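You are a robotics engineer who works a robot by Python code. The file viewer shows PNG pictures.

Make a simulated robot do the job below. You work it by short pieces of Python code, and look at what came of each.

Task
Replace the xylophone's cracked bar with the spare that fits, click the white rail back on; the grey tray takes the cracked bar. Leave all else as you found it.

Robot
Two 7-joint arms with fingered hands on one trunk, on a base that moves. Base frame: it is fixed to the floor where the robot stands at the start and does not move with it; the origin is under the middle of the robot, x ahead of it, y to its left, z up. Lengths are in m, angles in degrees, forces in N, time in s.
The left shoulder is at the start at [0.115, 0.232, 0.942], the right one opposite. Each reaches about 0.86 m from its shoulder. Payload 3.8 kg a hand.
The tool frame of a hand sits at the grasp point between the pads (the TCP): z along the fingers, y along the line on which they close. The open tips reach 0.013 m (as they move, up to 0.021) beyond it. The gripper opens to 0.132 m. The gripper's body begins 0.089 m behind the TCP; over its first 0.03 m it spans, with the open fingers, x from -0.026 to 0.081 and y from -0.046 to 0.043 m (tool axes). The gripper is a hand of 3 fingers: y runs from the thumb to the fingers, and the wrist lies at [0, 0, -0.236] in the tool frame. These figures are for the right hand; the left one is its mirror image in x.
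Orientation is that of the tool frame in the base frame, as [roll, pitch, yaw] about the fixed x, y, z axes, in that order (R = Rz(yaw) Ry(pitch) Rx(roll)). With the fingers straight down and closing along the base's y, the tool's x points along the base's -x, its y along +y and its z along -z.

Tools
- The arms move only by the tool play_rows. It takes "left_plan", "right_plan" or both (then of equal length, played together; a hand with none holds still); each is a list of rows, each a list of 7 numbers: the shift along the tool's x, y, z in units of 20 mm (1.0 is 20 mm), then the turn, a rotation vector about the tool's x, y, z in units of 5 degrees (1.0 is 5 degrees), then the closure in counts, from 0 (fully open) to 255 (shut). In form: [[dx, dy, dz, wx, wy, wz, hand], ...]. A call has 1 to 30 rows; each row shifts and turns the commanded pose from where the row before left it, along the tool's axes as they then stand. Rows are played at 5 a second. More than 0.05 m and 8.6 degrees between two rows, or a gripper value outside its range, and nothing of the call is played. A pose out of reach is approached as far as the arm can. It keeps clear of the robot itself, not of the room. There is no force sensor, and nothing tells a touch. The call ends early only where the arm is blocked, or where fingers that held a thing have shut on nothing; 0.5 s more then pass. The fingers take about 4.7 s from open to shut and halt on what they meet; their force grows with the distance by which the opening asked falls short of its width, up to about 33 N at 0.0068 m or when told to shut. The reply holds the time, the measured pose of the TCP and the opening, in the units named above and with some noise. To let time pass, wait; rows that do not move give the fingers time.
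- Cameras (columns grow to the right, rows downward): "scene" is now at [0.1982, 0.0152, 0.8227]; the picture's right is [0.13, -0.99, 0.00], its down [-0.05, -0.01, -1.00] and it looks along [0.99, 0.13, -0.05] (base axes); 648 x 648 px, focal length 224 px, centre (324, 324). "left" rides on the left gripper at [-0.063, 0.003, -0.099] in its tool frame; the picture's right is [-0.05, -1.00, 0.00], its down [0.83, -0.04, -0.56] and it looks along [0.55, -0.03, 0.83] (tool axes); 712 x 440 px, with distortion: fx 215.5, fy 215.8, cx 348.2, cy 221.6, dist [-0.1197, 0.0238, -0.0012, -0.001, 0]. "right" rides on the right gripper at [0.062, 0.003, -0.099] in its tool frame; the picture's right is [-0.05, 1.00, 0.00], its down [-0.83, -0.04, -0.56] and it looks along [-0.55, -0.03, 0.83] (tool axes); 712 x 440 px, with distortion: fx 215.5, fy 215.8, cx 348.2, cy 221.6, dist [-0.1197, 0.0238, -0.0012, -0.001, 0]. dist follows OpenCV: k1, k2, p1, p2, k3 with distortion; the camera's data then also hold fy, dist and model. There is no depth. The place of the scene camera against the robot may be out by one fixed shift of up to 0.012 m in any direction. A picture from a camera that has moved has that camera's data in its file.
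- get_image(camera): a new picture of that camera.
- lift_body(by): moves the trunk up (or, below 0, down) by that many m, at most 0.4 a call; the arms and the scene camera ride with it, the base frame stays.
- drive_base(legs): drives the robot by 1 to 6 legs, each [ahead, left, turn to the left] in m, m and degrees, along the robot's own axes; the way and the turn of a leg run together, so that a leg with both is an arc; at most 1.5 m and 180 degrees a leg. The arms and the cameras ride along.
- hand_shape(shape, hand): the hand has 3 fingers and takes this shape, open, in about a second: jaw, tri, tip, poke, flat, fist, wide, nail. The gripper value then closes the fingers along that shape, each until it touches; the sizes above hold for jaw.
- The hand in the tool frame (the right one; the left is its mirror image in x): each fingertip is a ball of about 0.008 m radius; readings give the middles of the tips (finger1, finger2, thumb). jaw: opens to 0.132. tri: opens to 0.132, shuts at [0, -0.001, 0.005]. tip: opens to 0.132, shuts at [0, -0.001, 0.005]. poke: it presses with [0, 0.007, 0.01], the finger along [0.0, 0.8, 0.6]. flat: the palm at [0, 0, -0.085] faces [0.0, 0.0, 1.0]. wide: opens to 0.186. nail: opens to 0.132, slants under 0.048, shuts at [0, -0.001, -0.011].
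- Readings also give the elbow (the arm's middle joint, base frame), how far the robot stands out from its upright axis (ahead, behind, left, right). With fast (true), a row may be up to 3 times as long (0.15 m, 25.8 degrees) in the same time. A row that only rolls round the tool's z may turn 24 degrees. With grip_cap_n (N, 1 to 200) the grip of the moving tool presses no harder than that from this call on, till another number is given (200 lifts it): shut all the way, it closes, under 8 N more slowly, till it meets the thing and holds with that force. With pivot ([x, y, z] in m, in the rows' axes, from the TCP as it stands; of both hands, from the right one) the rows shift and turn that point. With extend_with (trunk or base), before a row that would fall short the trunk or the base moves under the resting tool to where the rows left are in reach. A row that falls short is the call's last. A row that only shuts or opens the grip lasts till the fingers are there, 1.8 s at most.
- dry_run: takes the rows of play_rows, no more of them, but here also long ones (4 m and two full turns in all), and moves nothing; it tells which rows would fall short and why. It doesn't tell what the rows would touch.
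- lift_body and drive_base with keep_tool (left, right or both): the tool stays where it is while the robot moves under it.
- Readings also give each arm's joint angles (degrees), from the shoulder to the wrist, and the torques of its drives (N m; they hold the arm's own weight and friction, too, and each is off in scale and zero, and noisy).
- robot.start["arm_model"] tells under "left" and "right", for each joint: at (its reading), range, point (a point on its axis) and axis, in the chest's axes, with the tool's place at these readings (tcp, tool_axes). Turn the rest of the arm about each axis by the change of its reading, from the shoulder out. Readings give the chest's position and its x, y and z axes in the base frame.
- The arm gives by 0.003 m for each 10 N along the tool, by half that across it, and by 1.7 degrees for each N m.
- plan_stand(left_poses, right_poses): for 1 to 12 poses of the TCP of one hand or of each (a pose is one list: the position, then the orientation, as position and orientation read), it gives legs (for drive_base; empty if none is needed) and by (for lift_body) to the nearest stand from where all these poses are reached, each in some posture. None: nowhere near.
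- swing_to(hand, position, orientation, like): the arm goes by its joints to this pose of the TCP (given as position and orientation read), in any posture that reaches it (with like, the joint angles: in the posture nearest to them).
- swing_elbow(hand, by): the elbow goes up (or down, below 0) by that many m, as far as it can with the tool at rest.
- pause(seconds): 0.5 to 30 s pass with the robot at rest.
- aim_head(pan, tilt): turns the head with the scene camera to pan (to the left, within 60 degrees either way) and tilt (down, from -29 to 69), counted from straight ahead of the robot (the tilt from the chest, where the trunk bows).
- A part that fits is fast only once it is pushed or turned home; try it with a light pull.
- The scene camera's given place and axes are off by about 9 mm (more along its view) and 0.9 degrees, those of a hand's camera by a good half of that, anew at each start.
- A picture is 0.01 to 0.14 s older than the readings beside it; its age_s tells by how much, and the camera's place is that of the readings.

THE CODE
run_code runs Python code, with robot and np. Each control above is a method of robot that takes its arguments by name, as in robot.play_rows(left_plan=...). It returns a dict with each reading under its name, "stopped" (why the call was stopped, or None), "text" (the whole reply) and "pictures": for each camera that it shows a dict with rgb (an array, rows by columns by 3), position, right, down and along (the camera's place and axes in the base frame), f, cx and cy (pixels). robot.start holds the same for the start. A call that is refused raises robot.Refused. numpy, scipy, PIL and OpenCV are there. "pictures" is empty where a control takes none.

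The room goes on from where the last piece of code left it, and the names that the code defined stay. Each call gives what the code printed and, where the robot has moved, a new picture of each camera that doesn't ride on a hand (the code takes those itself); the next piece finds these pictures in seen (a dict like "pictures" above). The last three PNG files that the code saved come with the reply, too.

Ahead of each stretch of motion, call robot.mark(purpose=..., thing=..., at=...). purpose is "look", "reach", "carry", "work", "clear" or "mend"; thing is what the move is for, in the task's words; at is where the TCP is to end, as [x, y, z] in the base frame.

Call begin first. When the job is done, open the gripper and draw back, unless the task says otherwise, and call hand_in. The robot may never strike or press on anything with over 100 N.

Request:
begin()

```text
The code runs in /workdir/runs/start0.
time: 0.0
left_position: [0.3909, 0.1984, 0.9702]
left_orientation: [-180.0, 0.1, 179.9]
left_grip_width: 0.132
left_shape: jaw
left_fingertips: [[-0.012, 0.0742, 0.0045], [0.012, 0.0742, 0.005], [-0.0005, -0.075, 0.0044]]
left_joint angles: [142.5, 79.7, -55.8, 114.8, -52.4, 115.2, -10.8]
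left_joint torques: [10.27, 0.52, 4.27, -2.86, -0.09, 0.0, -0.05]
left_elbow: [0.3194, 0.4496, 1.0679]
right_position: [0.4088, -0.1609, 1.0328]
right_orientation: [-180.0, 0.0, -179.9]
right_grip_width: 0.1315
right_shape: jaw
right_fingertips: [[0.0117, 0.0736, 0.0052], [-0.0125, 0.0736, 0.0046], [0.0005, -0.0747, 0.0034]]
right_joint angles: [160.9, 71.8, -72.5, 100.5, 130.5, -115.2, -15.1]
right_joint torques: [10.33, -0.67, 5.69, -3.54, -0.1, 0.1, 0.12]
right_elbow: [0.3176, -0.4075, 1.1256]
trunk travel left (down, up): [-0.226, 0.255]
robot x, y, heading: [-0.0002, -0.0004, 0.0]
stands out: [0.479, 0.301, 0.522, 0.477]
chest position: [0.0691, 0.0005, 0.9327]
chest axes: [[0.8023, 0.0, -0.5969], [0.0, 1.0, 0.0], [0.5969, 0.0, 0.8023]]
head pan, tilt: [7.6, 3.1]
at 0 s; pictures: scene
```

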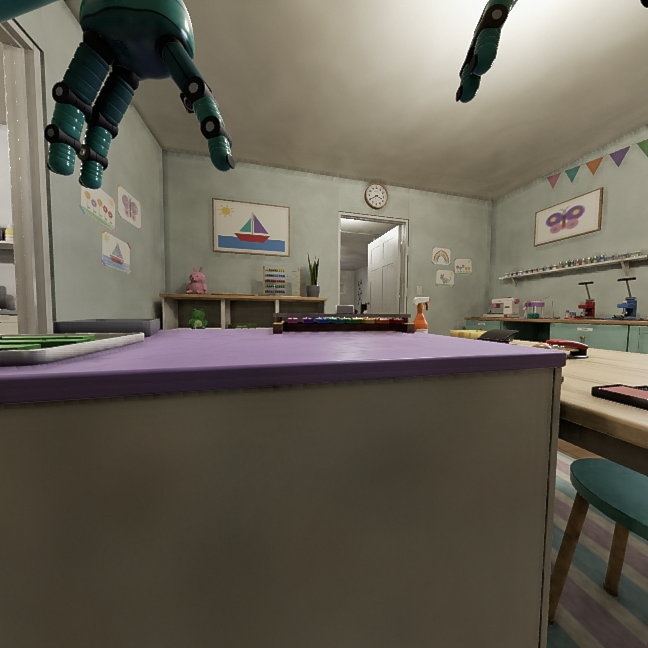

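```python
from PIL import Image
import json
def save(p,name,s=1):
    im=Image.fromarray(np.asarray(p['rgb']).astype(np.uint8))
    if s!=1: im=im.resize((int(im.width*s),int(im.height*s)),Image.LANCZOS)
    im.save(name)
rl=robot.get_image(camera='left'); rr=robot.get_image(camera='right')
print(rl['text'])
pl=rl['pictures']['left']; pr=rr['pictures']['right']
print({k:v for k,v in pl.items() if k!='rgb'})
print({k:v for k,v in pr.items() if k!='rgb'})
save(pl,'l.png',2); save(pr,'r.png',2)
print(robot.start['arm_model'])
print(robot.start.keys())
```

```text
taken
{'position': array([0.4549, 0.201 , 1.0698]), 'right': array([ 5.040e-02, -9.987e-01, -6.000e-04]), 'down': array([-0.8308, -0.0423,  0.555 ]), 'along': array([-0.5543, -0.0276, -0.8318]), 'f': 215.5, 'cx': 348.2, 'cy': 221.6, 'fy': 215.8, 'dist': array([-0.1197,  0.0238, -0.0012, -0.001 ,  0.    ]), 'model': 'radial', 'age_s': 0.044}
{'position': array([ 0.347 , -0.1577,  1.1301]), 'right': array([5.330e-02, 9.986e-01, 5.000e-04]), 'down': array([ 0.8309, -0.0447,  0.5547]), 'along': array([ 0.5539, -0.0292, -0.8321]), 'f': 215.5, 'cx': 348.2, 'cy': 221.6, 'fy': 215.8, 'dist': array([-0.1197,  0.0238, -0.0012, -0.001 ,  0.    ]), 'model': 'radial', 'age_s': 0.026}
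{'left': {'at': [142.51, 79.68, -55.8, 114.75, -52.39, 115.16, -10.83], 'range': [[-66.0, 170.0], [-23.0, 147.0], [-147.0, 147.0], [2.0, 144.0], [-164.0, 164.0], [-115.0, 115.0], [-172.0, 172.0]], 'point': [[0.02, 0.1739, 0.0], [0.0324, 0.2321, 0.0349], [0.0596, 0.3036, 0.0942], [0.1231, 0.4515, 0.2551], [0.1195, 0.3788, 0.3233], [0.0957, 0.1989, 0.4129], [0.1286, 0.1989, 0.3688]], 'axis': [[0.0, -0.9553, -0.2955], [-0.7935, -0.1799, 0.5814], [-0.2811, -0.739, -0.6123], [0.9597, -0.2162, -0.1798], [0.1173, 0.8889, -0.4428], [0.788, 0.188, 0.5862], [-0.5969, 0.0001, 0.8023]], 'slides': [False, False, False, False, False, False, False], 'tcp': [0.2368, 0.1988, 0.2233], 'tool_axes': [[-0.8023, -0.0002, -0.5969], [-0.0001, 1.0, -0.0002], [0.5969, -0.0001, -0.8023]]}, 'right': {'at': [160.93, 71.8, -72.49, 100.51, 130.49, -115.17, -15.11], 'range': [[-66.0, 170.0], [-23.0, 147.0], [-147.0, 147.0], [2.0, 144.0], [-164.0, 164.0], [-115.0, 115.0], [-172.0, 172.0]], 'point': [[0.02, -0.1739, 0.0], [0.0267, -0.2312, 0.0379], [0.045, -0.2909, 0.1118], [0.0868, -0.4072, 0.3029], [0.086, -0.3378, 0.3745], [0.073, -0.1611, 0.4721], [0.1058, -0.161, 0.428]], 'axis': [[0.0, -0.9553, 0.2955], [0.9451, -0.0965, -0.3121], [0.1892, -0.617, 0.7639], [-0.9815, -0.1429, 0.1277], [-0.0643, 0.8735, 0.4826], [0.7746, -0.2612, 0.576], [0.5968, 0.0005, -0.8024]], 'slides': [False, False, False, False, False, False, False], 'tcp': [0.214, -0.1609, 0.2825], 'tool_axes': [[-0.8024, 0.0006, -0.5968], [0.0002, 1.0, 0.0007], [0.5968, 0.0005, -0.8024]]}}
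dict_keys(['stopped', 'text', 'time', 'left_position', 'left_orientation', 'left_grip_width', 'left_shape', 'left_fingertips', 'left_joint angles', 'left_joint torques', 'left_elbow', 'right_position', 'right_orientation', 'right_grip_width', 'right_shape', 'right_fingertips', 'right_joint angles', 'right_joint torques', 'right_elbow', 'trunk travel left (down, up)', 'robot x, y, heading', 'stands out', 'chest position', 'chest axes', 'head pan, tilt', 'pictures', 'arm_model'])
at 0 s; pictures: l.png, r.png
```

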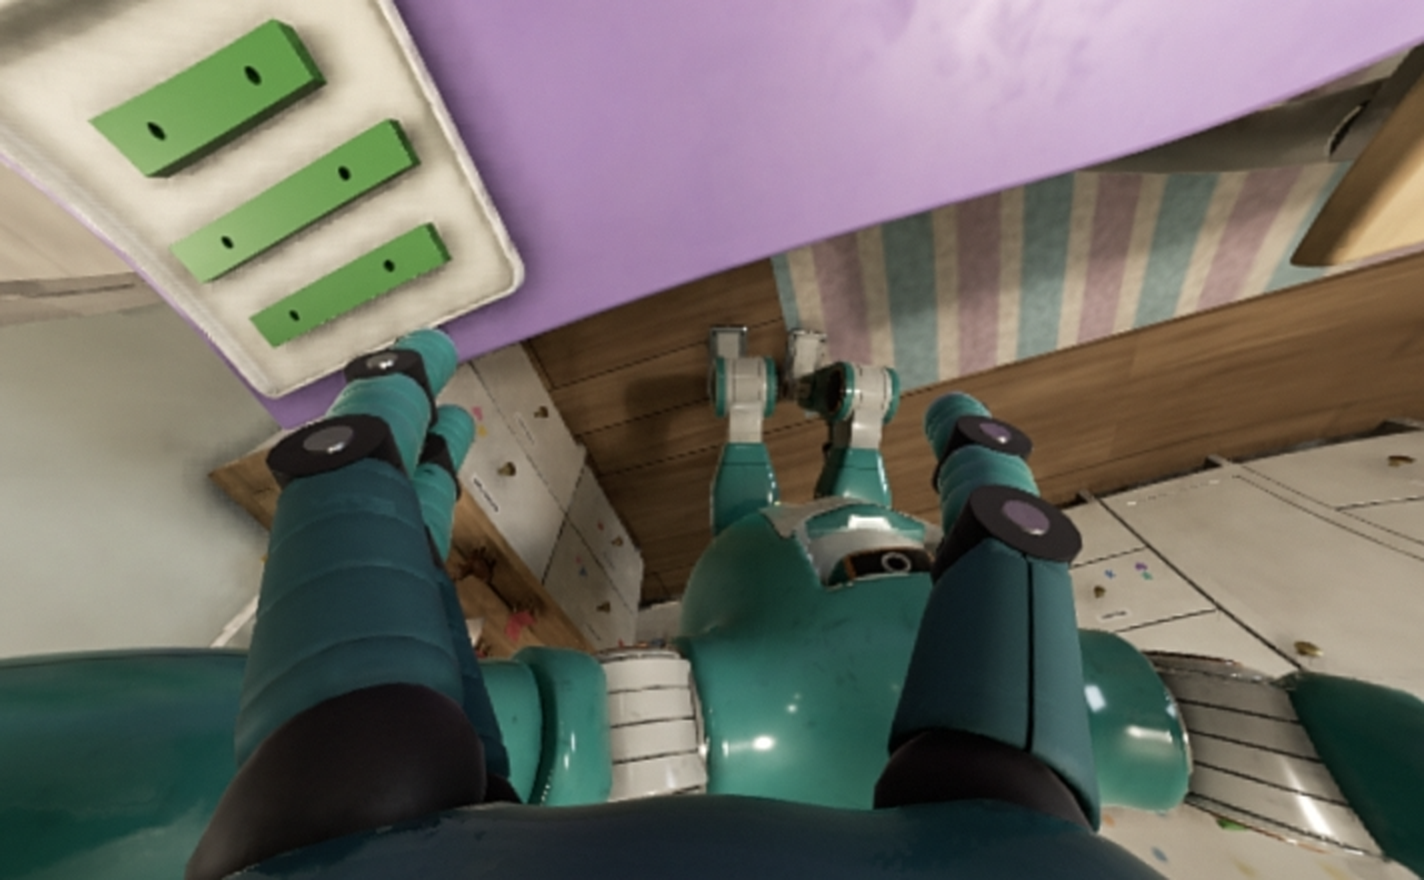

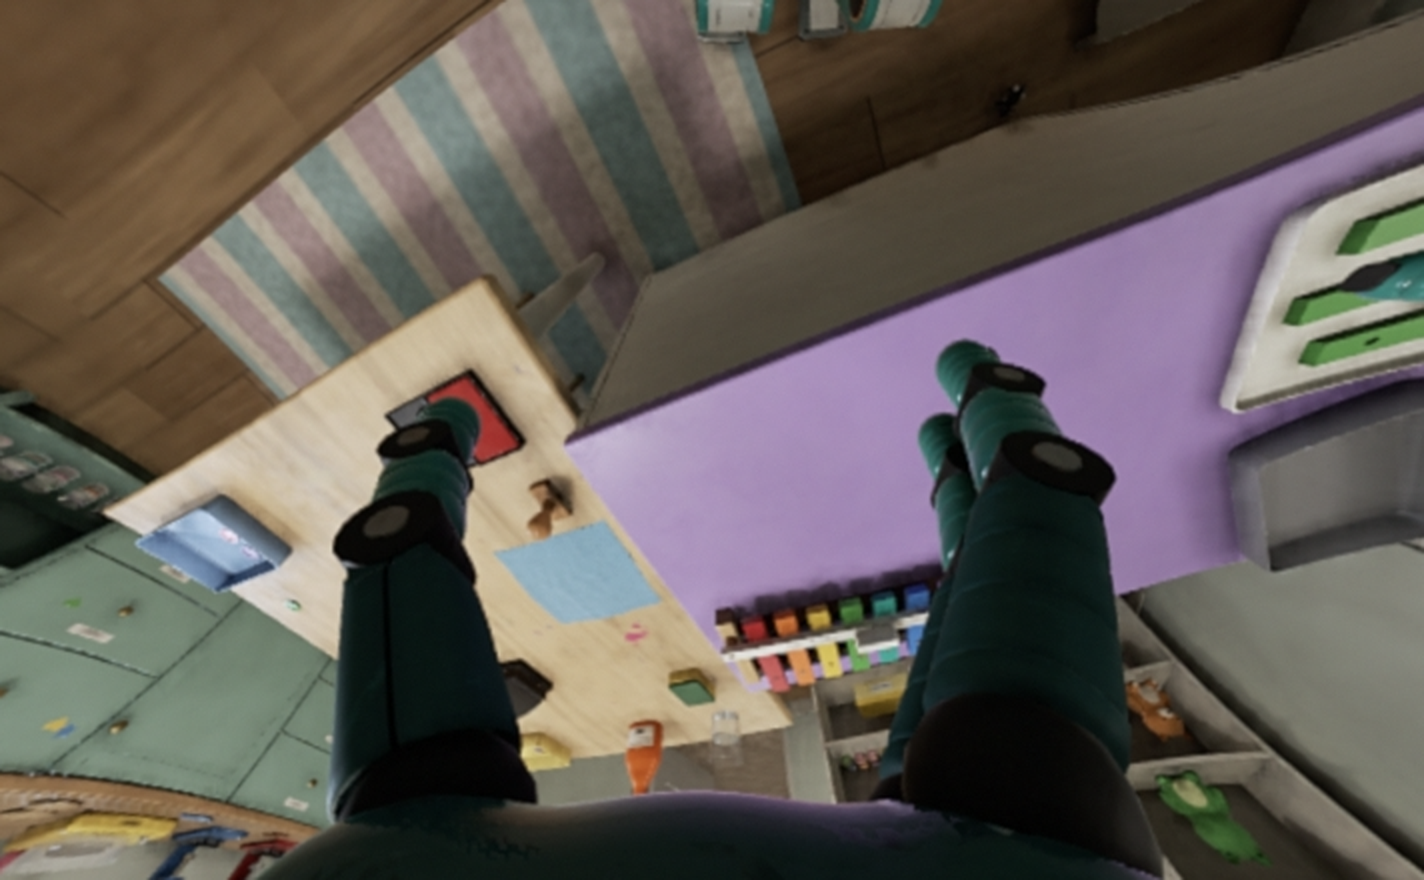

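```python
P0={'l':pl,'r':pr,'s':robot.start['pictures']['scene']}
robot.mark(purpose='look',thing='xylophone and spare bars',at=[0.39,0.2,1.22])
r=robot.lift_body(by=0.25)
print(r['text'])
```

```text
time: 3.6
left_position: [0.3945, 0.1985, 1.2178]
left_orientation: [-179.9, -0.4, -180.0]
left_grip_width: 0.132
left_shape: jaw
left_fingertips: [[-0.012, 0.0742, 0.0045], [0.012, 0.0742, 0.005], [-0.0005, -0.075, 0.0044]]
left_joint angles: [107.8, 66.6, -54.8, 99.3, -63.7, 115.2, -24.2]
left_joint torques: [13.84, 3.43, 5.37, -1.62, -0.11, -0.01, -0.04]
left_elbow: [0.2611, 0.4289, 1.3192]
right_position: [0.4122, -0.1608, 1.2784]
right_orientation: [180.0, -0.3, 180.0]
right_grip_width: 0.1315
right_shape: jaw
right_fingertips: [[0.0117, 0.0736, 0.0052], [-0.0125, 0.0736, 0.0046], [0.0005, -0.0747, 0.0034]]
right_joint angles: [123.9, 59.9, -68.2, 84.4, 120.6, -115.2, -29.1]
right_joint torques: [13.64, 2.9, 6.23, -2.6, -0.04, -0.01, 0.22]
right_elbow: [0.26, -0.3776, 1.3782]
trunk travel left (down, up): [-0.476, 0.005]
robot x, y, heading: [0.0, -0.0004, 0.0]
stands out: [0.482, 0.28, 0.501, 0.448]
chest position: [-0.0123, 0.0001, 1.1804]
chest axes: [[0.9892, 0.0, -0.1464], [0.0, 1.0, 0.0001], [0.1464, -0.0001, 0.9892]]
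head pan, tilt: [7.6, 3.1]
at 4 s; pictures: scene
```

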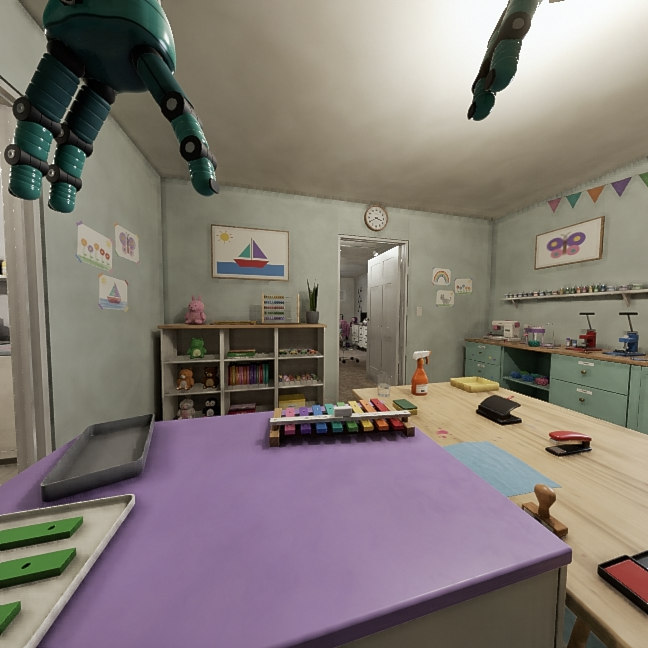

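```python
ps=seen['scene']; print({k:v for k,v in ps.items() if k!='rgb'})
import cv2
def ray(p,u,v):
    if 'dist' in p and p.get('dist') is not None:
        K=np.array([[p['f'],0,p['cx']],[0,p['fy'],p['cy']],[0,0,1]])
        xy=cv2.undistortPointsIter(np.array([[[u,v]]],float),K,np.asarray(p['dist'],float),None,None,(3,100,1e-9))[0,0]
    else: xy=[(u-p['cx'])/p['f'],(v-p['cy'])/p['f']]
    d=np.asarray(p['right'])*xy[0]+np.asarray(p['down'])*xy[1]+np.asarray(p['along'])
    return np.asarray(p['position'],float),d/np.linalg.norm(d)
def onz(p,u,v,z):
    o,d=ray(p,u,v); return o+d*(z-o[2])/d[2]
def tri(obs):
    A=np.zeros((3,3));b=np.zeros(3);R=[]
    for p,u,v in obs:
        o,d=ray(p,u,v);M=np.eye(3)-np.outer(d,d);A+=M;b+=M@o;R.append((o,M))
    x=np.linalg.solve(A,b); return x,[round(float(np.linalg.norm(M@(x-o))),4) for o,M in R]
def proj(p,X):
    X=np.atleast_2d(X)-np.asarray(p['position'])
    z=X@np.asarray(p['along']);x=X@np.asarray(p['right'])/z;y=X@np.asarray(p['down'])/z
    if 'dist' in p and p.get('dist') is not None:
        k1,k2,p1,p2,k3=p['dist'];r2=x*x+y*y;k=1+k1*r2+k2*r2*r2+k3*r2**3
        x,y=x*k+2*p1*x*y+p2*(r2+2*x*x),y*k+p1*(r2+2*y*y)+2*p2*x*y
        return np.stack([p['f']*x+p['cx'],p['fy']*y+p['cy']],-1)
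    return np.stack([p['f']*x+p['cx'],p['f']*y+p['cy']],-1)
def crop(p,name,u0,v0,u1,v1,s):
    im=Image.fromarray(np.asarray(p['rgb']).astype(np.uint8)).crop((u0,v0,u1,v1))
    im.resize((int(im.width*s),int(im.height*s)),Image.BICUBIC).save(name)
def cam(c): return robot.get_image(camera=c)['pictures'][c]
P1={'s':ps,'l':cam('left'),'r':cam('right')}
crop(ps,'s.png',255,380,435,470,8)
save(P1['l'],'l.png',2);save(P1['r'],'r.png',2)
print(tri([(P0['s'],565,354),(ps,571,549),(P0['r'],566/2,443/2)]))
```

```text
{'position': array([0.2245, 0.0151, 1.1037]), 'right': array([ 1.314e-01, -9.913e-01, -2.000e-04]), 'down': array([-0.0546, -0.007 , -0.9985]), 'along': array([ 0.9898,  0.1312, -0.055 ]), 'f': 223.5, 'cx': 324.0, 'cy': 324.0, 'age_s': 0.057}
(array([ 0.58401062, -0.30651756,  0.7567687 ]), [0.0015, 0.0044, 0.0034])
at 4 s; pictures: s.png, l.png, r.png
```

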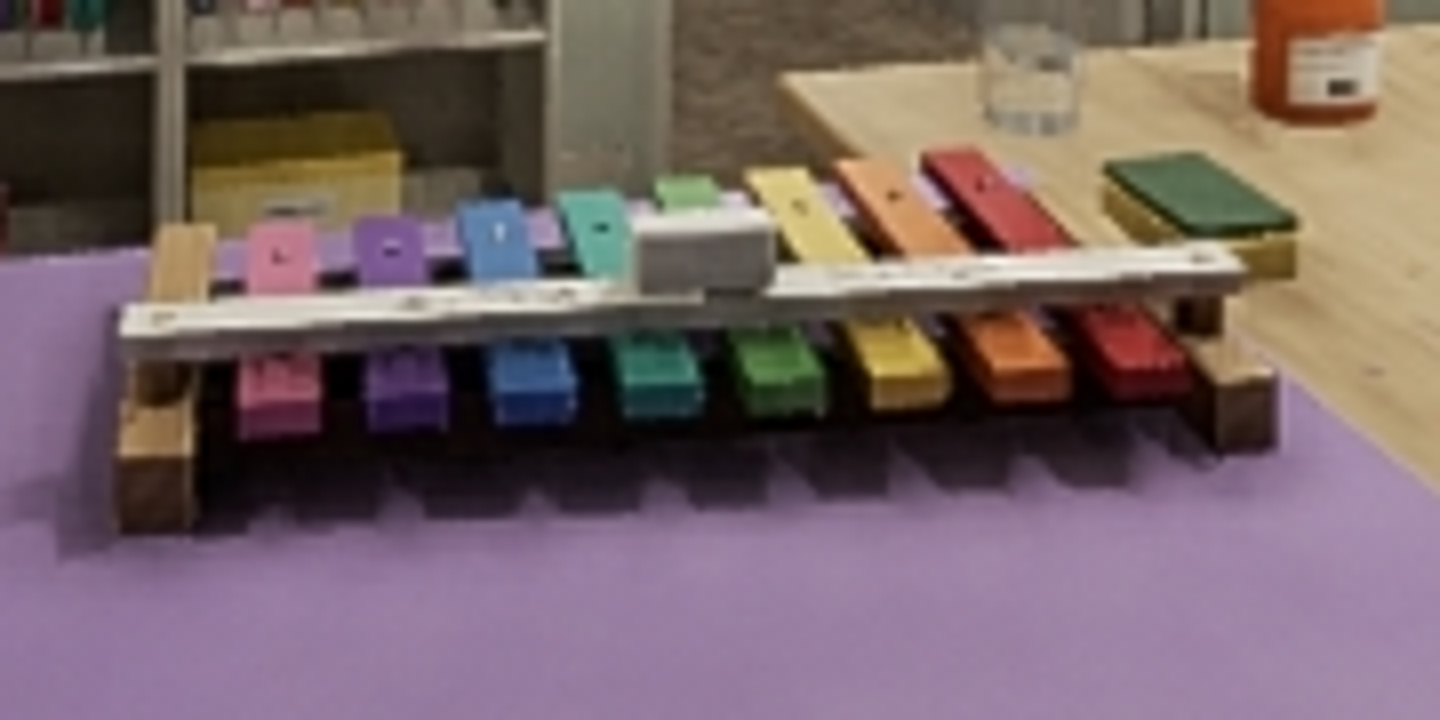

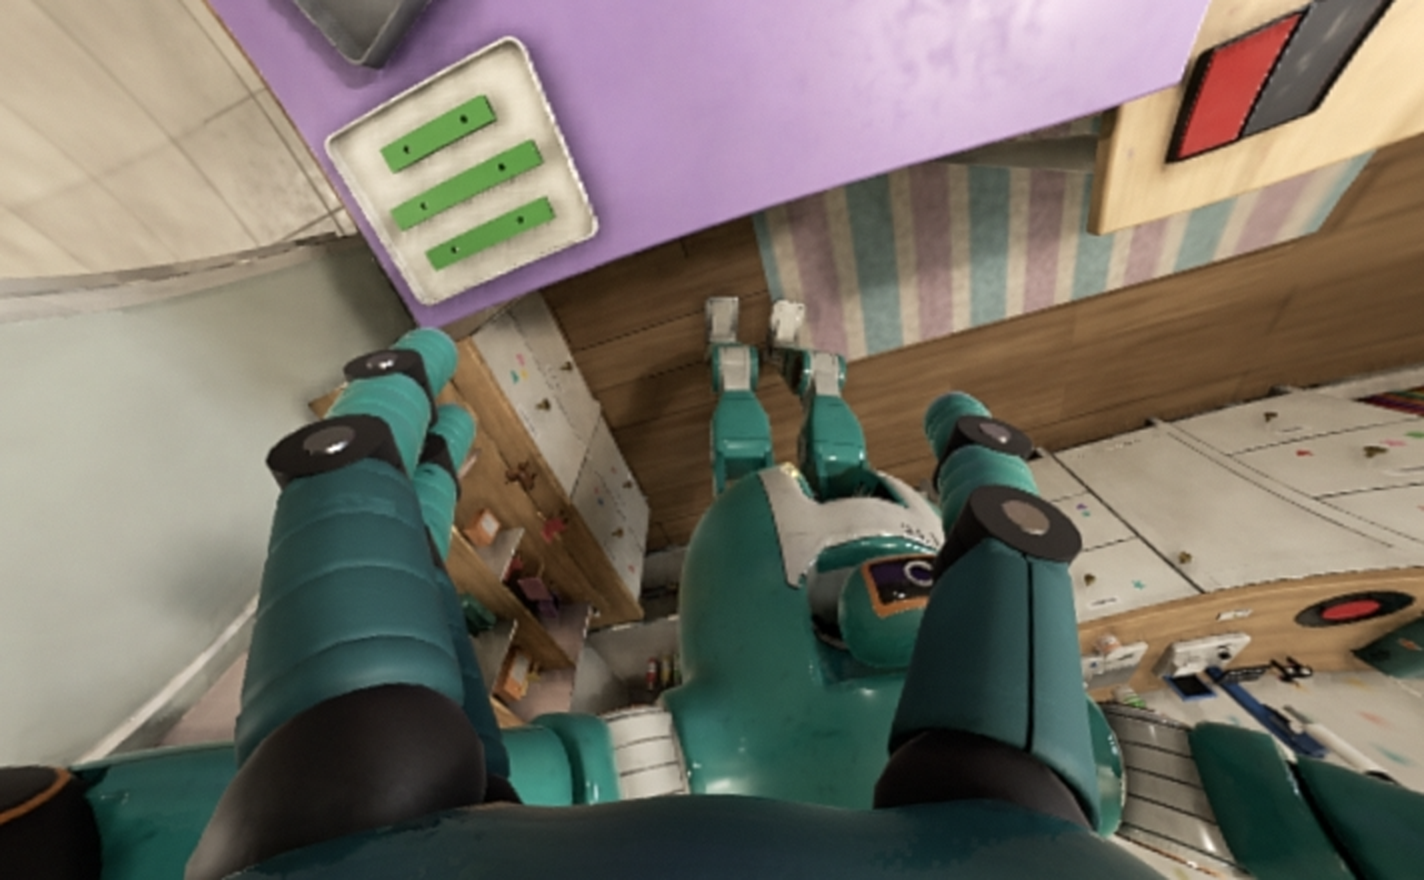

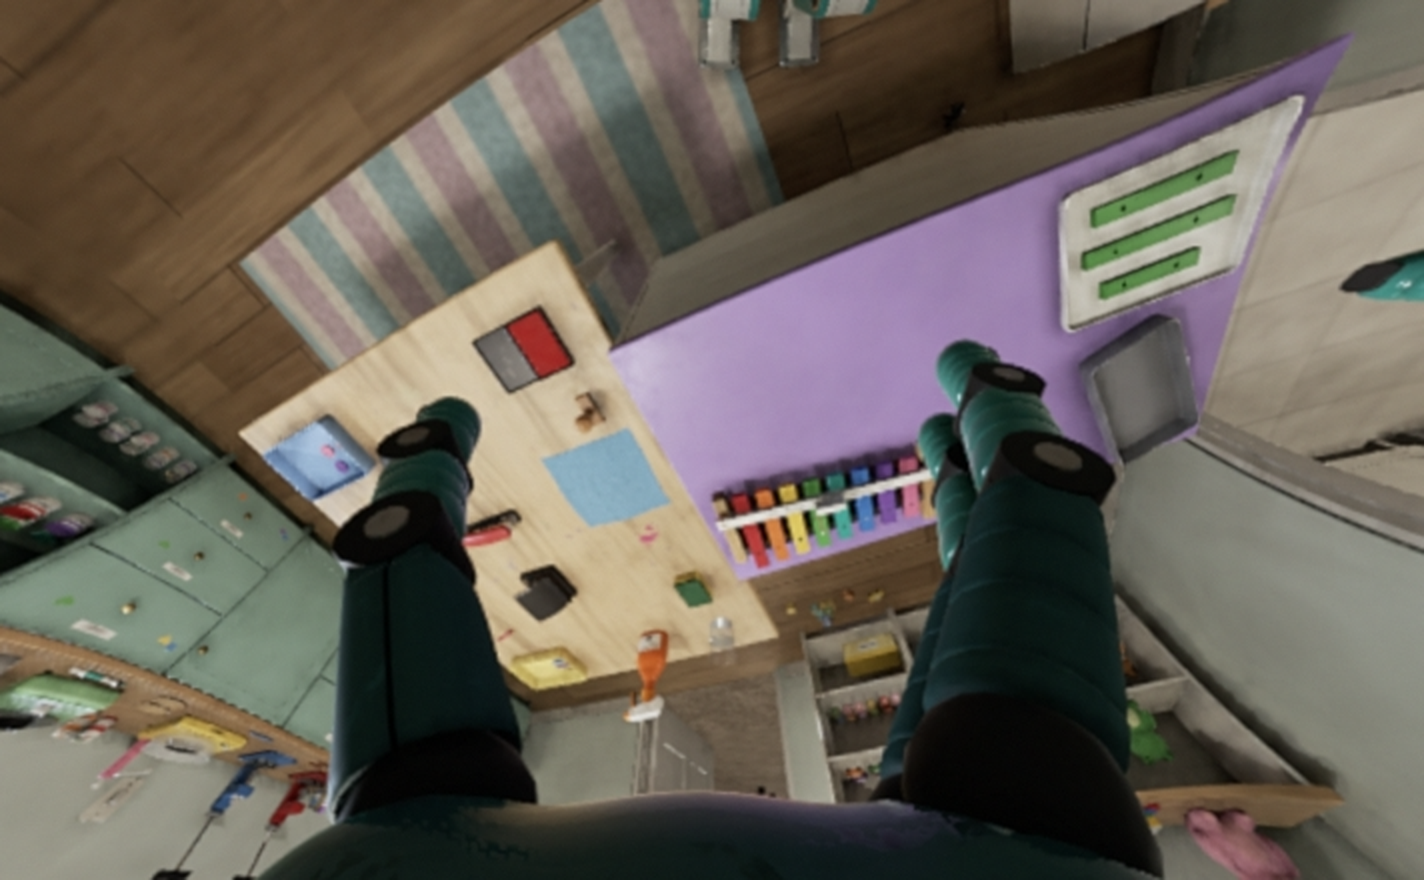

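```python
np.set_printoptions(precision=4,suppress=True)
print('holes')
H0=[(156,131),(252,75),(227,242),(344,173),(294,316),(389,266)]
H1=[(406,149),(463,119),(424,206),(501,167),(454,249),(520,219)]
Hs=[]
for a,b in zip(H0,H1):
    x,e=tri([(P0['l'],a[0]/2,a[1]/2),(P1['l'],b[0]/2,b[1]/2)]);print(x,e);Hs.append(x)
for i in (0,2,4): print(np.linalg.norm(Hs[i]-Hs[i+1]))
zt=0.757
print('table',[onz(P1['r'],u/2,v/2,zt) for u,v in [(610,350),(1352,35),(1197,430),(742,580)]])
print([onz(P1['l'],u/2,v/2,zt) for u,v in [(1181,82),(425,332)]])
print('grey',[onz(P1['r'],u/2,v/2,zt+.03) for u,v in [(1082,365),(1170,315),(1197,425),(1122,462)]])
print('grey',[onz(ps,u,v,zt+.03) for u,v in [(41,485),(140,462),(154,414),(90,425)]])
def sp(u,v): return 255+u/8,380+v/8
print('xylo feet',[onz(ps,*sp(u,v),zt) for u,v in [(118,533),(193,531),(1215,452),(1278,450)]])
print('handle',tri([(ps,*sp(703,220)),(P1['r'],831/2,509/2),(P0['r'],878/2,645/2)]))
print('rail right',tri([(ps,*sp(1230,255)),(P1['r'],718/2,527/2),(P0['r'],722/2,658/2)]))
```

```text
holes
[0.4692 0.5139 0.793 ] [0.0007, 0.0007]
[0.4963 0.4442 0.7936] [0.0009, 0.0009]
[0.4122 0.5058 0.795 ] [0.001, 0.001]
[0.4507 0.4107 0.792 ] [0.0008, 0.0008]
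[0.3642 0.48   0.7949] [0.0001, 0.0001]
[0.3974 0.3956 0.7946] [0.0002, 0.0002]
0.07478853646246754
0.10264814147502668
0.09069875045699995
table [array([ 0.5834, -0.302 ,  0.757 ]), array([0.2457, 0.5955, 0.757 ]), array([0.7814, 0.8112, 0.757 ]), array([ 1.1293, -0.0959,  0.757 ])]
[array([ 0.5879, -0.3315,  0.757 ]), array([0.2464, 0.5685, 0.757 ])]
grey [array([0.6219, 0.4521, 0.787 ]), array([0.5406, 0.5721, 0.787 ]), array([0.7492, 0.7567, 0.787 ]), array([0.8266, 0.6389, 0.787 ])]
grey [array([0.5453, 0.5803, 0.787 ]), array([0.6245, 0.4599, 0.787 ]), array([0.826 , 0.6267, 0.787 ]), array([0.7424, 0.7448, 0.787 ])]
xylo feet [array([0.7582, 0.2267, 0.757 ]), array([0.7624, 0.2032, 0.757 ]), array([ 0.8531, -0.134 ,  0.757 ]), array([ 0.8572, -0.1561,  0.757 ])]
handle (array([0.8563, 0.0456, 0.8344]), [0.0062, 0.0016, 0.0065])
rail right (array([ 0.9133, -0.1503,  0.8076]), [0.0063, 0.0034, 0.0073])
at 4 s; pictures: none, as the robot has not moved
```

```python
print('toes',onz(P1['l'],722/2,298/2,0.02),onz(P1['l'],788/2,300/2,0.02),onz(P1['r'],720/2,68/2,0.02),onz(P1['r'],798/2,66/2,0.02))
print('knee up',tri([(P1['l'],825/2,352/2),(P1['r'],728/2,20/2)]),tri([(P1['l'],735/2,346/2),(P1['r'],835/2,15/2)]))
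print('knee down',tri([(P0['l'],868/2,366/2),(P0['r'],733/2,35/2)]),tri([(P0['l'],745/2,357/2),(P0['r'],895/2,28/2)]))
from scipy.spatial.transform import Rotation as Rot
def pose(p,yaw,pitch=0): return list(map(float,p))+[180,pitch,yaw]
for L,R in [([pose([.89,.03,.80],194.5),pose([.68,.60,.80],220),pose([.38,.44,.79],180+111)],[pose([.856,.045,.83],180+14.5-90)]),
            ([pose([.89,.03,.80],194.5),pose([.68,.60,.80],220),pose([.38,.44,.79],180+111)],[pose([.856,.045,.83],180+14.5+90)]),
            ([pose([.89,.03,.80],14.5),pose([.68,.60,.80],40),pose([.38,.44,.79],111)],[pose([.856,.045,.83],180+14.5)])]:
    r=robot.plan_stand(left_poses=L,right_poses=R);print(r['text'])
crop(P0['r'],'r0.png',345,270,485,360,10)
crop(P1['r'],'r1.png',345,215,485,305,10)
crop(P0['s'],'s0.png',260,295,430,350,8)
```

```text
toes [0.1063 0.1035 0.02  ] [ 0.113  -0.0959  0.02  ] [ 0.1112 -0.0845  0.02  ] [0.1122 0.1147 0.02  ]
knee up (array([ 0.1214, -0.0935,  0.4544]), [0.0023, 0.0023]) (array([0.108 , 0.0968, 0.4152]), [0.0018, 0.0018])
knee down (array([ 0.1869, -0.0999,  0.4125]), [0.0008, 0.0008]) (array([0.1883, 0.1106, 0.4195]), [0.0034, 0.0034])
legs: None
by: None
legs: None
by: None
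legs: None
by: None
at 4 s; pictures: scene, r0.png, r1.png, s0.png
```

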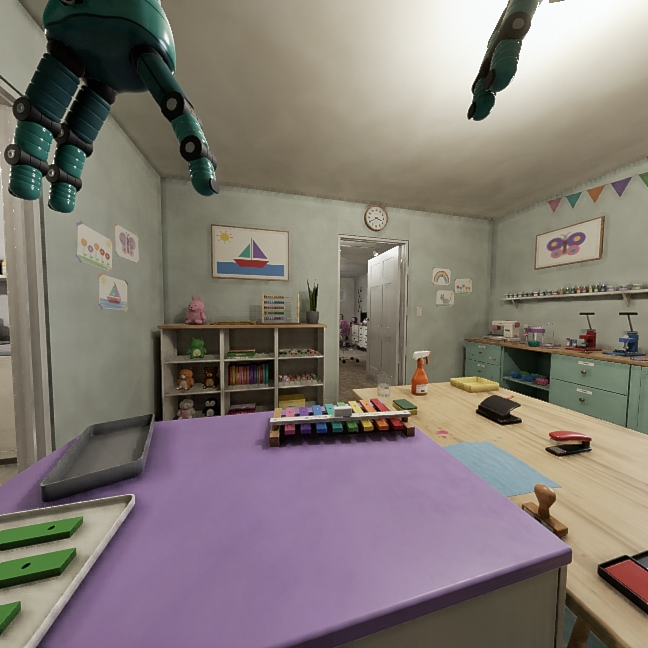

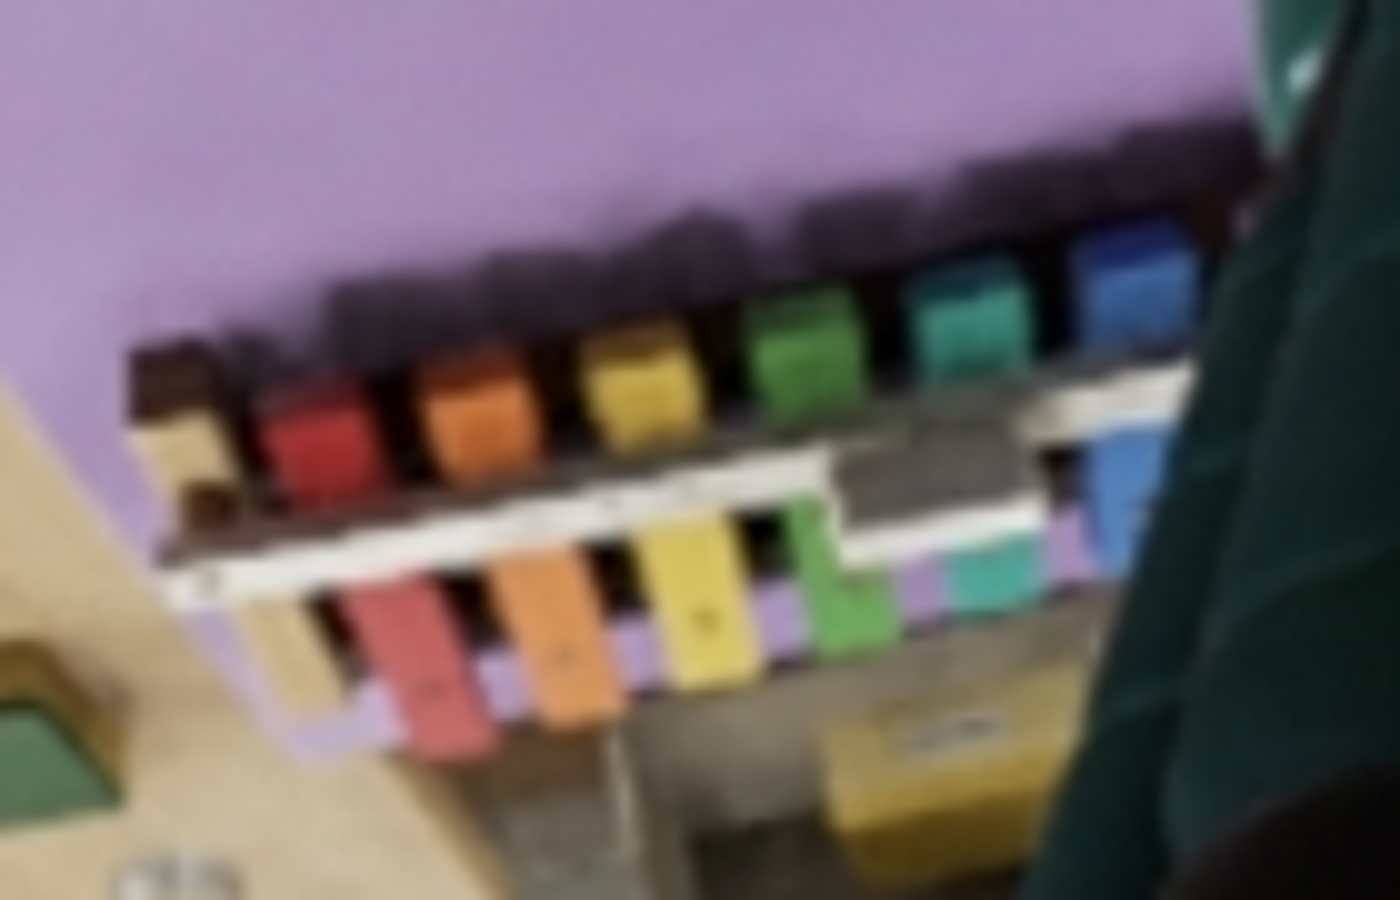

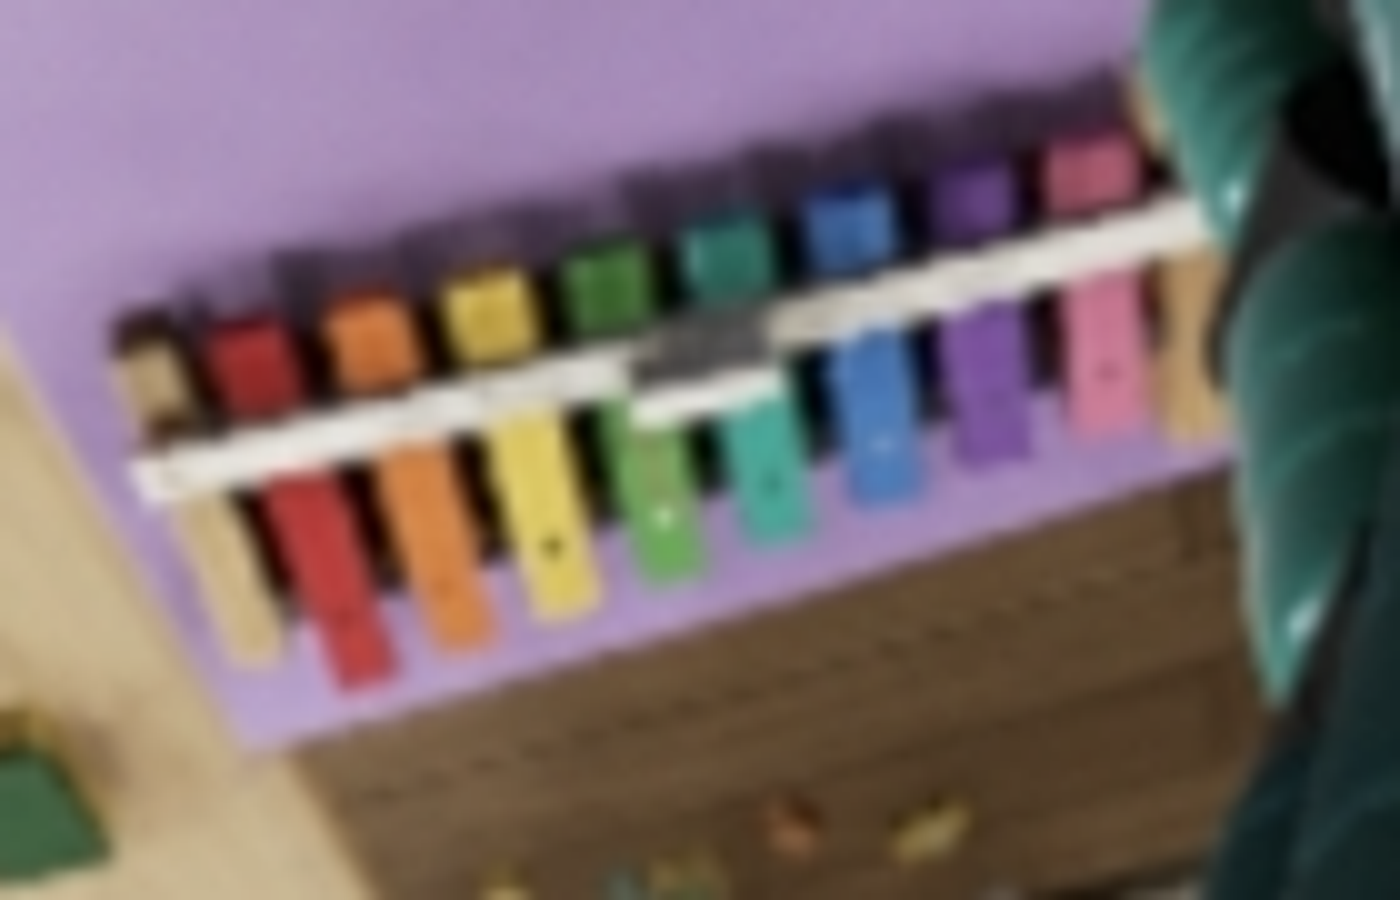

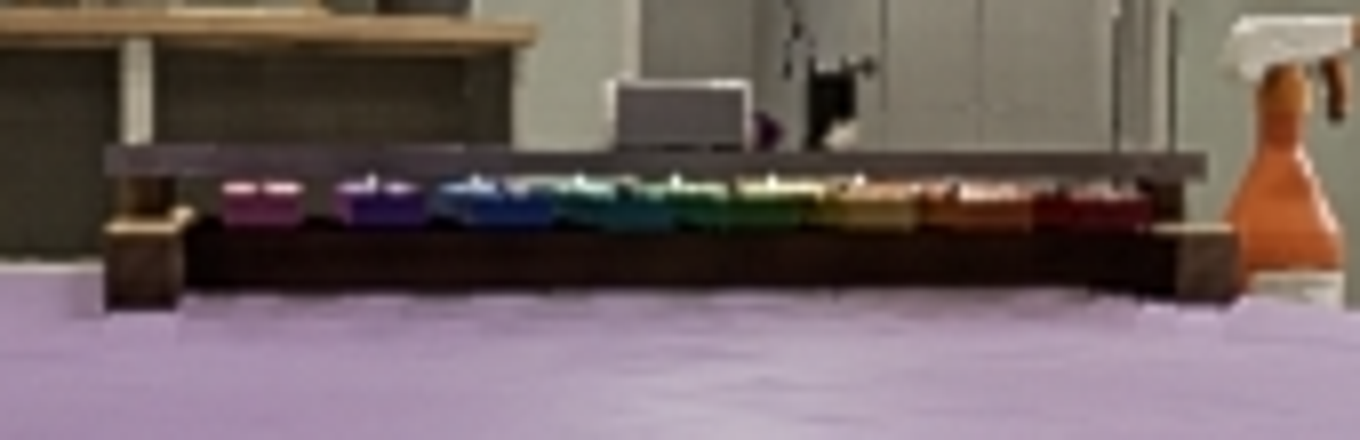

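```python
a=onz(P1['r'],660/2,257/2,0);b=onz(P1['r'],950/2,128/2,0);c=onz(P0['r'],650/2,275/2,0);d=onz(P0['r'],1005/2,122/2,0)
print(a,b,c,d)
n=np.array([.935,.353,0]);print([x@n for x in (a,b,c,d)])
for zt in (0.76,0.775):
    E=[onz(P1['l'],u/2,v/2,zt) for u,v in [(1181,82),(752,213),(540,290)]]+[onz(P0['l'],u/2,v/2,zt) for u,v in [(772,255),(1030,181),(523,339)]]
    print([round(x@n,4) for x in E])
print('white tray corner',tri([(P1['s'],134,495),(P1['r'],1066/2,332/2),(P1['l'],515/2,36/2),(P0['r'],1228/2,411/2),(P0['s'],144,334)]))
AM=robot.start['arm_model']
def fk(side,q):
    m=AM[side];R=np.eye(3);t=np.zeros(3);pts=[]
    for i in range(7):
        p=np.array(m['point'][i]);a=np.array(m['axis'][i]);a=a/np.linalg.norm(a)
        pts.append(R@p+t)
        Ri=Rot.from_rotvec(a*np.radians(q[i]-m['at'][i])).as_matrix()
        t=t+R@(p-Ri@p);R=R@Ri
    return R@np.array(m['tcp'])+t,R@np.array(m['tool_axes']).T,pts
from scipy.optimize import least_squares
def ik(side,p,Rm,cp,cR,q0):
    pc=cR.T@(np.array(p)-cp);Rc=cR.T@Rm;rg=np.array(AM[side]['range'])
    def f(q):
        x,R,_=fk(side,q);return np.r_[(x-pc)*100,Rot.from_matrix(Rc.T@R).as_rotvec()*20,(q-q0)*1e-4]
    s=least_squares(f,np.clip(q0,rg[:,0]+1,rg[:,1]-1),bounds=(rg[:,0],rg[:,1]))
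    return np.round(s.x),round(float(np.linalg.norm(s.fun[:6])),2)
def RR(yaw,tilt=0): return (Rot.from_euler('xyz',[180,0,yaw+180],degrees=True)*Rot.from_euler('y',-tilt,degrees=True)).as_matrix()
print(RR(0,20))
def chest(x,y,h,cx,cz,pitch):
    Rz=Rot.from_euler('z',h,degrees=True).as_matrix()
    return np.array([x,y,0])+Rz@np.array([cx,0,cz]),Rz@Rot.from_euler('y',pitch,degrees=True).as_matrix()
t=np.array([-.353,.935,0])
for n0,t0 in [(0.235,-0.26),(0.235,-0.30)]:
    c=n*n0+t*t0;cp,cR=chest(c[0],c[1],20.7,0.04,1.05,26);print(c)
    ql=np.array([108,50,-55,60,-64,90,-24.]);qr=np.array([110,50,-68,60,120,-90,-29.])
    for nm,s,p,R,q in [('green','left',[.88,.03,.80],RR(14.5),ql),('green15','left',[.88,.03,.80],RR(14.5,15),ql),('tray','left',[.65,.575,.79],RR(40),ql),('tray15','left',[.65,.575,.79],RR(40,15),ql),('spare','left',[.38,.44,.79],RR(111),ql),('rail+','right',[.84,.045,.83],RR(104.5),qr),('rail-','right',[.84,.045,.83],RR(-75.5),qr)]:
        print(nm,ik(s,p,R,cp,cR,q))
```

```text
[ 0.5787 -0.2794  0.    ] [0.2504 0.5543 0.    ] [ 0.5815 -0.2874  0.    ] [0.2573 0.557  0.    ]
[np.float64(0.44246518391933554), np.float64(0.4297683258930938), np.float64(0.442225806524086), np.float64(0.4372086497554589)]
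[np.float64(0.4331), np.float64(0.4307), np.float64(0.4272), np.float64(0.4306), np.float64(0.4311), np.float64(0.4303)]
[np.float64(0.4349), np.float64(0.4326), np.float64(0.4291), np.float64(0.4338), np.float64(0.4343), np.float64(0.4335)]
white tray corner (array([0.5628, 0.3948, 0.7841]), [0.0093, 0.0057, 0.0116, 0.0053, 0.0037])
[[-0.9397  0.      0.342 ]
 [ 0.      1.      0.    ]
 [-0.342   0.     -0.9397]]
[ 0.3115 -0.1601  0.    ]
green (array([114.,  25., -77.,  57., -90.,  87., -40.]), 0.0)
green15 (array([ 112.,   32.,  -78.,   79., -104.,   80.,  -24.]), 0.0)
tray (array([ 91.,  78., -68.,  46., -83.,  84., -81.]), 0.0)
tray15 (array([ 82.,  91., -67.,  72., -86.,  64., -67.]), 0.0)
spare (array([ 87., 133., -93., 121., -76.,  57.,   4.]), 0.0)
rail+ (array([ 117.,   33.,  -79.,   72.,   95.,  -87., -110.]), 0.0)
rail- (array([120.,  34., -85.,  72., 100., -83.,  70.]), 0.0)
[ 0.3256 -0.1975  0.    ]
green (array([112.,  32., -76.,  64., -90.,  88., -40.]), 0.0)
green15 (array([ 109.,   39.,  -76.,   84., -105.,   80.,  -25.]), 0.0)
tray (array([ 93.,  72., -70.,  27., -83.,  86., -94.]), 0.0)
tray15 (array([ 81.,  90., -66.,  63., -83.,  65., -76.]), 0.0)
spare (array([ 86., 132., -95., 113., -72.,  57.,  -5.]), 0.0)
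rail+ (array([ 119.,   26.,  -80.,   65.,   96.,  -87., -110.]), 0.0)
rail- (array([122.,  27., -86.,  65., 101., -83.,  69.]), 0.0)
at 4 s; pictures: none, as the robot has not moved
```

```python
x,e=tri([(P1['r'],555/2,240/2),(P0['r'],487/2,275/2),(P1['l'],1102/2,233/2),(P0['l'],1322/2,264/2)]);print(x,e,x@n,x@t)
x=onz(P0['r'],600/2,258/2,0);print('leg',x,x@n,x@t)
for z in (0.6,0.7,0.8): print(z,onz(P1['l'],862/2,445/2,z),onz(P1['l'],712/2,440/2,z))
crop(P1['l'],'l.png',310,135,500,345,6)
```

```text
[ 0.429  -0.3718  0.7029] [0.0022, 0.0071, 0.009, 0.0035] 0.2698851939017597 -0.4990990394362699
leg [ 0.5314 -0.4083  0.    ] 0.3527219003148835 -0.5693155008067861
0.6 [-0.0145 -0.1654  0.6   ] [-0.0181  0.144   0.6   ]
0.7 [ 0.0516 -0.114   0.7   ] [0.0485 0.1522 0.7   ]
0.8 [ 0.1177 -0.0626  0.8   ] [0.1151 0.1603 0.8   ]
at 4 s; pictures: l.png
```

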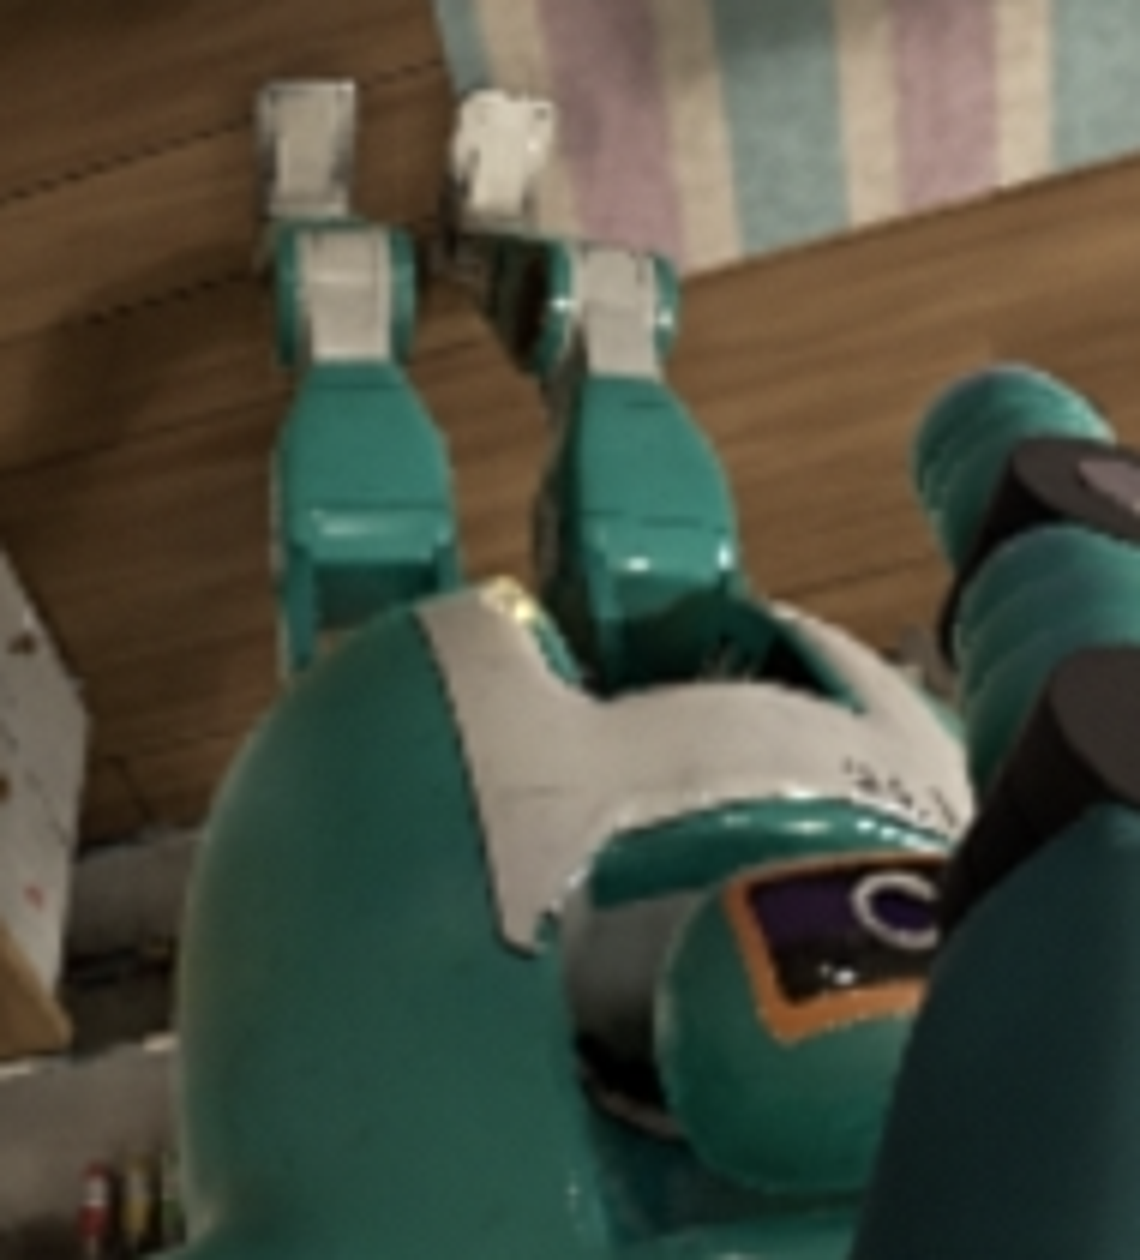

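```python
crop(P0['l'],'l0.png',330,220,490,350,8);crop(P1['l'],'l1.png',330,220,490,350,8)
o,d=ray(P1['l'],790/2,465/2)
for y in (0.12,0.1,0.08,0.06): print(o+d*(y-o[1])/d[1])
o,d=ray(P1['l'],310+760/6,135+603/6)
for y in (-0.12,-0.1,-0.08,-0.06): print(o+d*(y-o[1])/d[1])
o,d=ray(P1['l'],310+750/6,135+685/6);print(o+d*(0-o[1])/d[1])
o,d=ray(P1['l'],310+840/6,135+800/6);print(o+d*(0-o[1])/d[1])
```

```text
[0.2653 0.12   1.0552]
[0.2184 0.1    0.992 ]
[0.1715 0.08   0.9288]
[0.1247 0.06   0.8656]
[ 0.0369 -0.12    0.7556]
[ 0.0631 -0.1     0.7903]
[ 0.0892 -0.08    0.825 ]
[ 0.1154 -0.06    0.8598]
[0.1667 0.     0.9767]
[0.1833 0.     1.0486]
at 4 s; pictures: l0.png, l1.png
```

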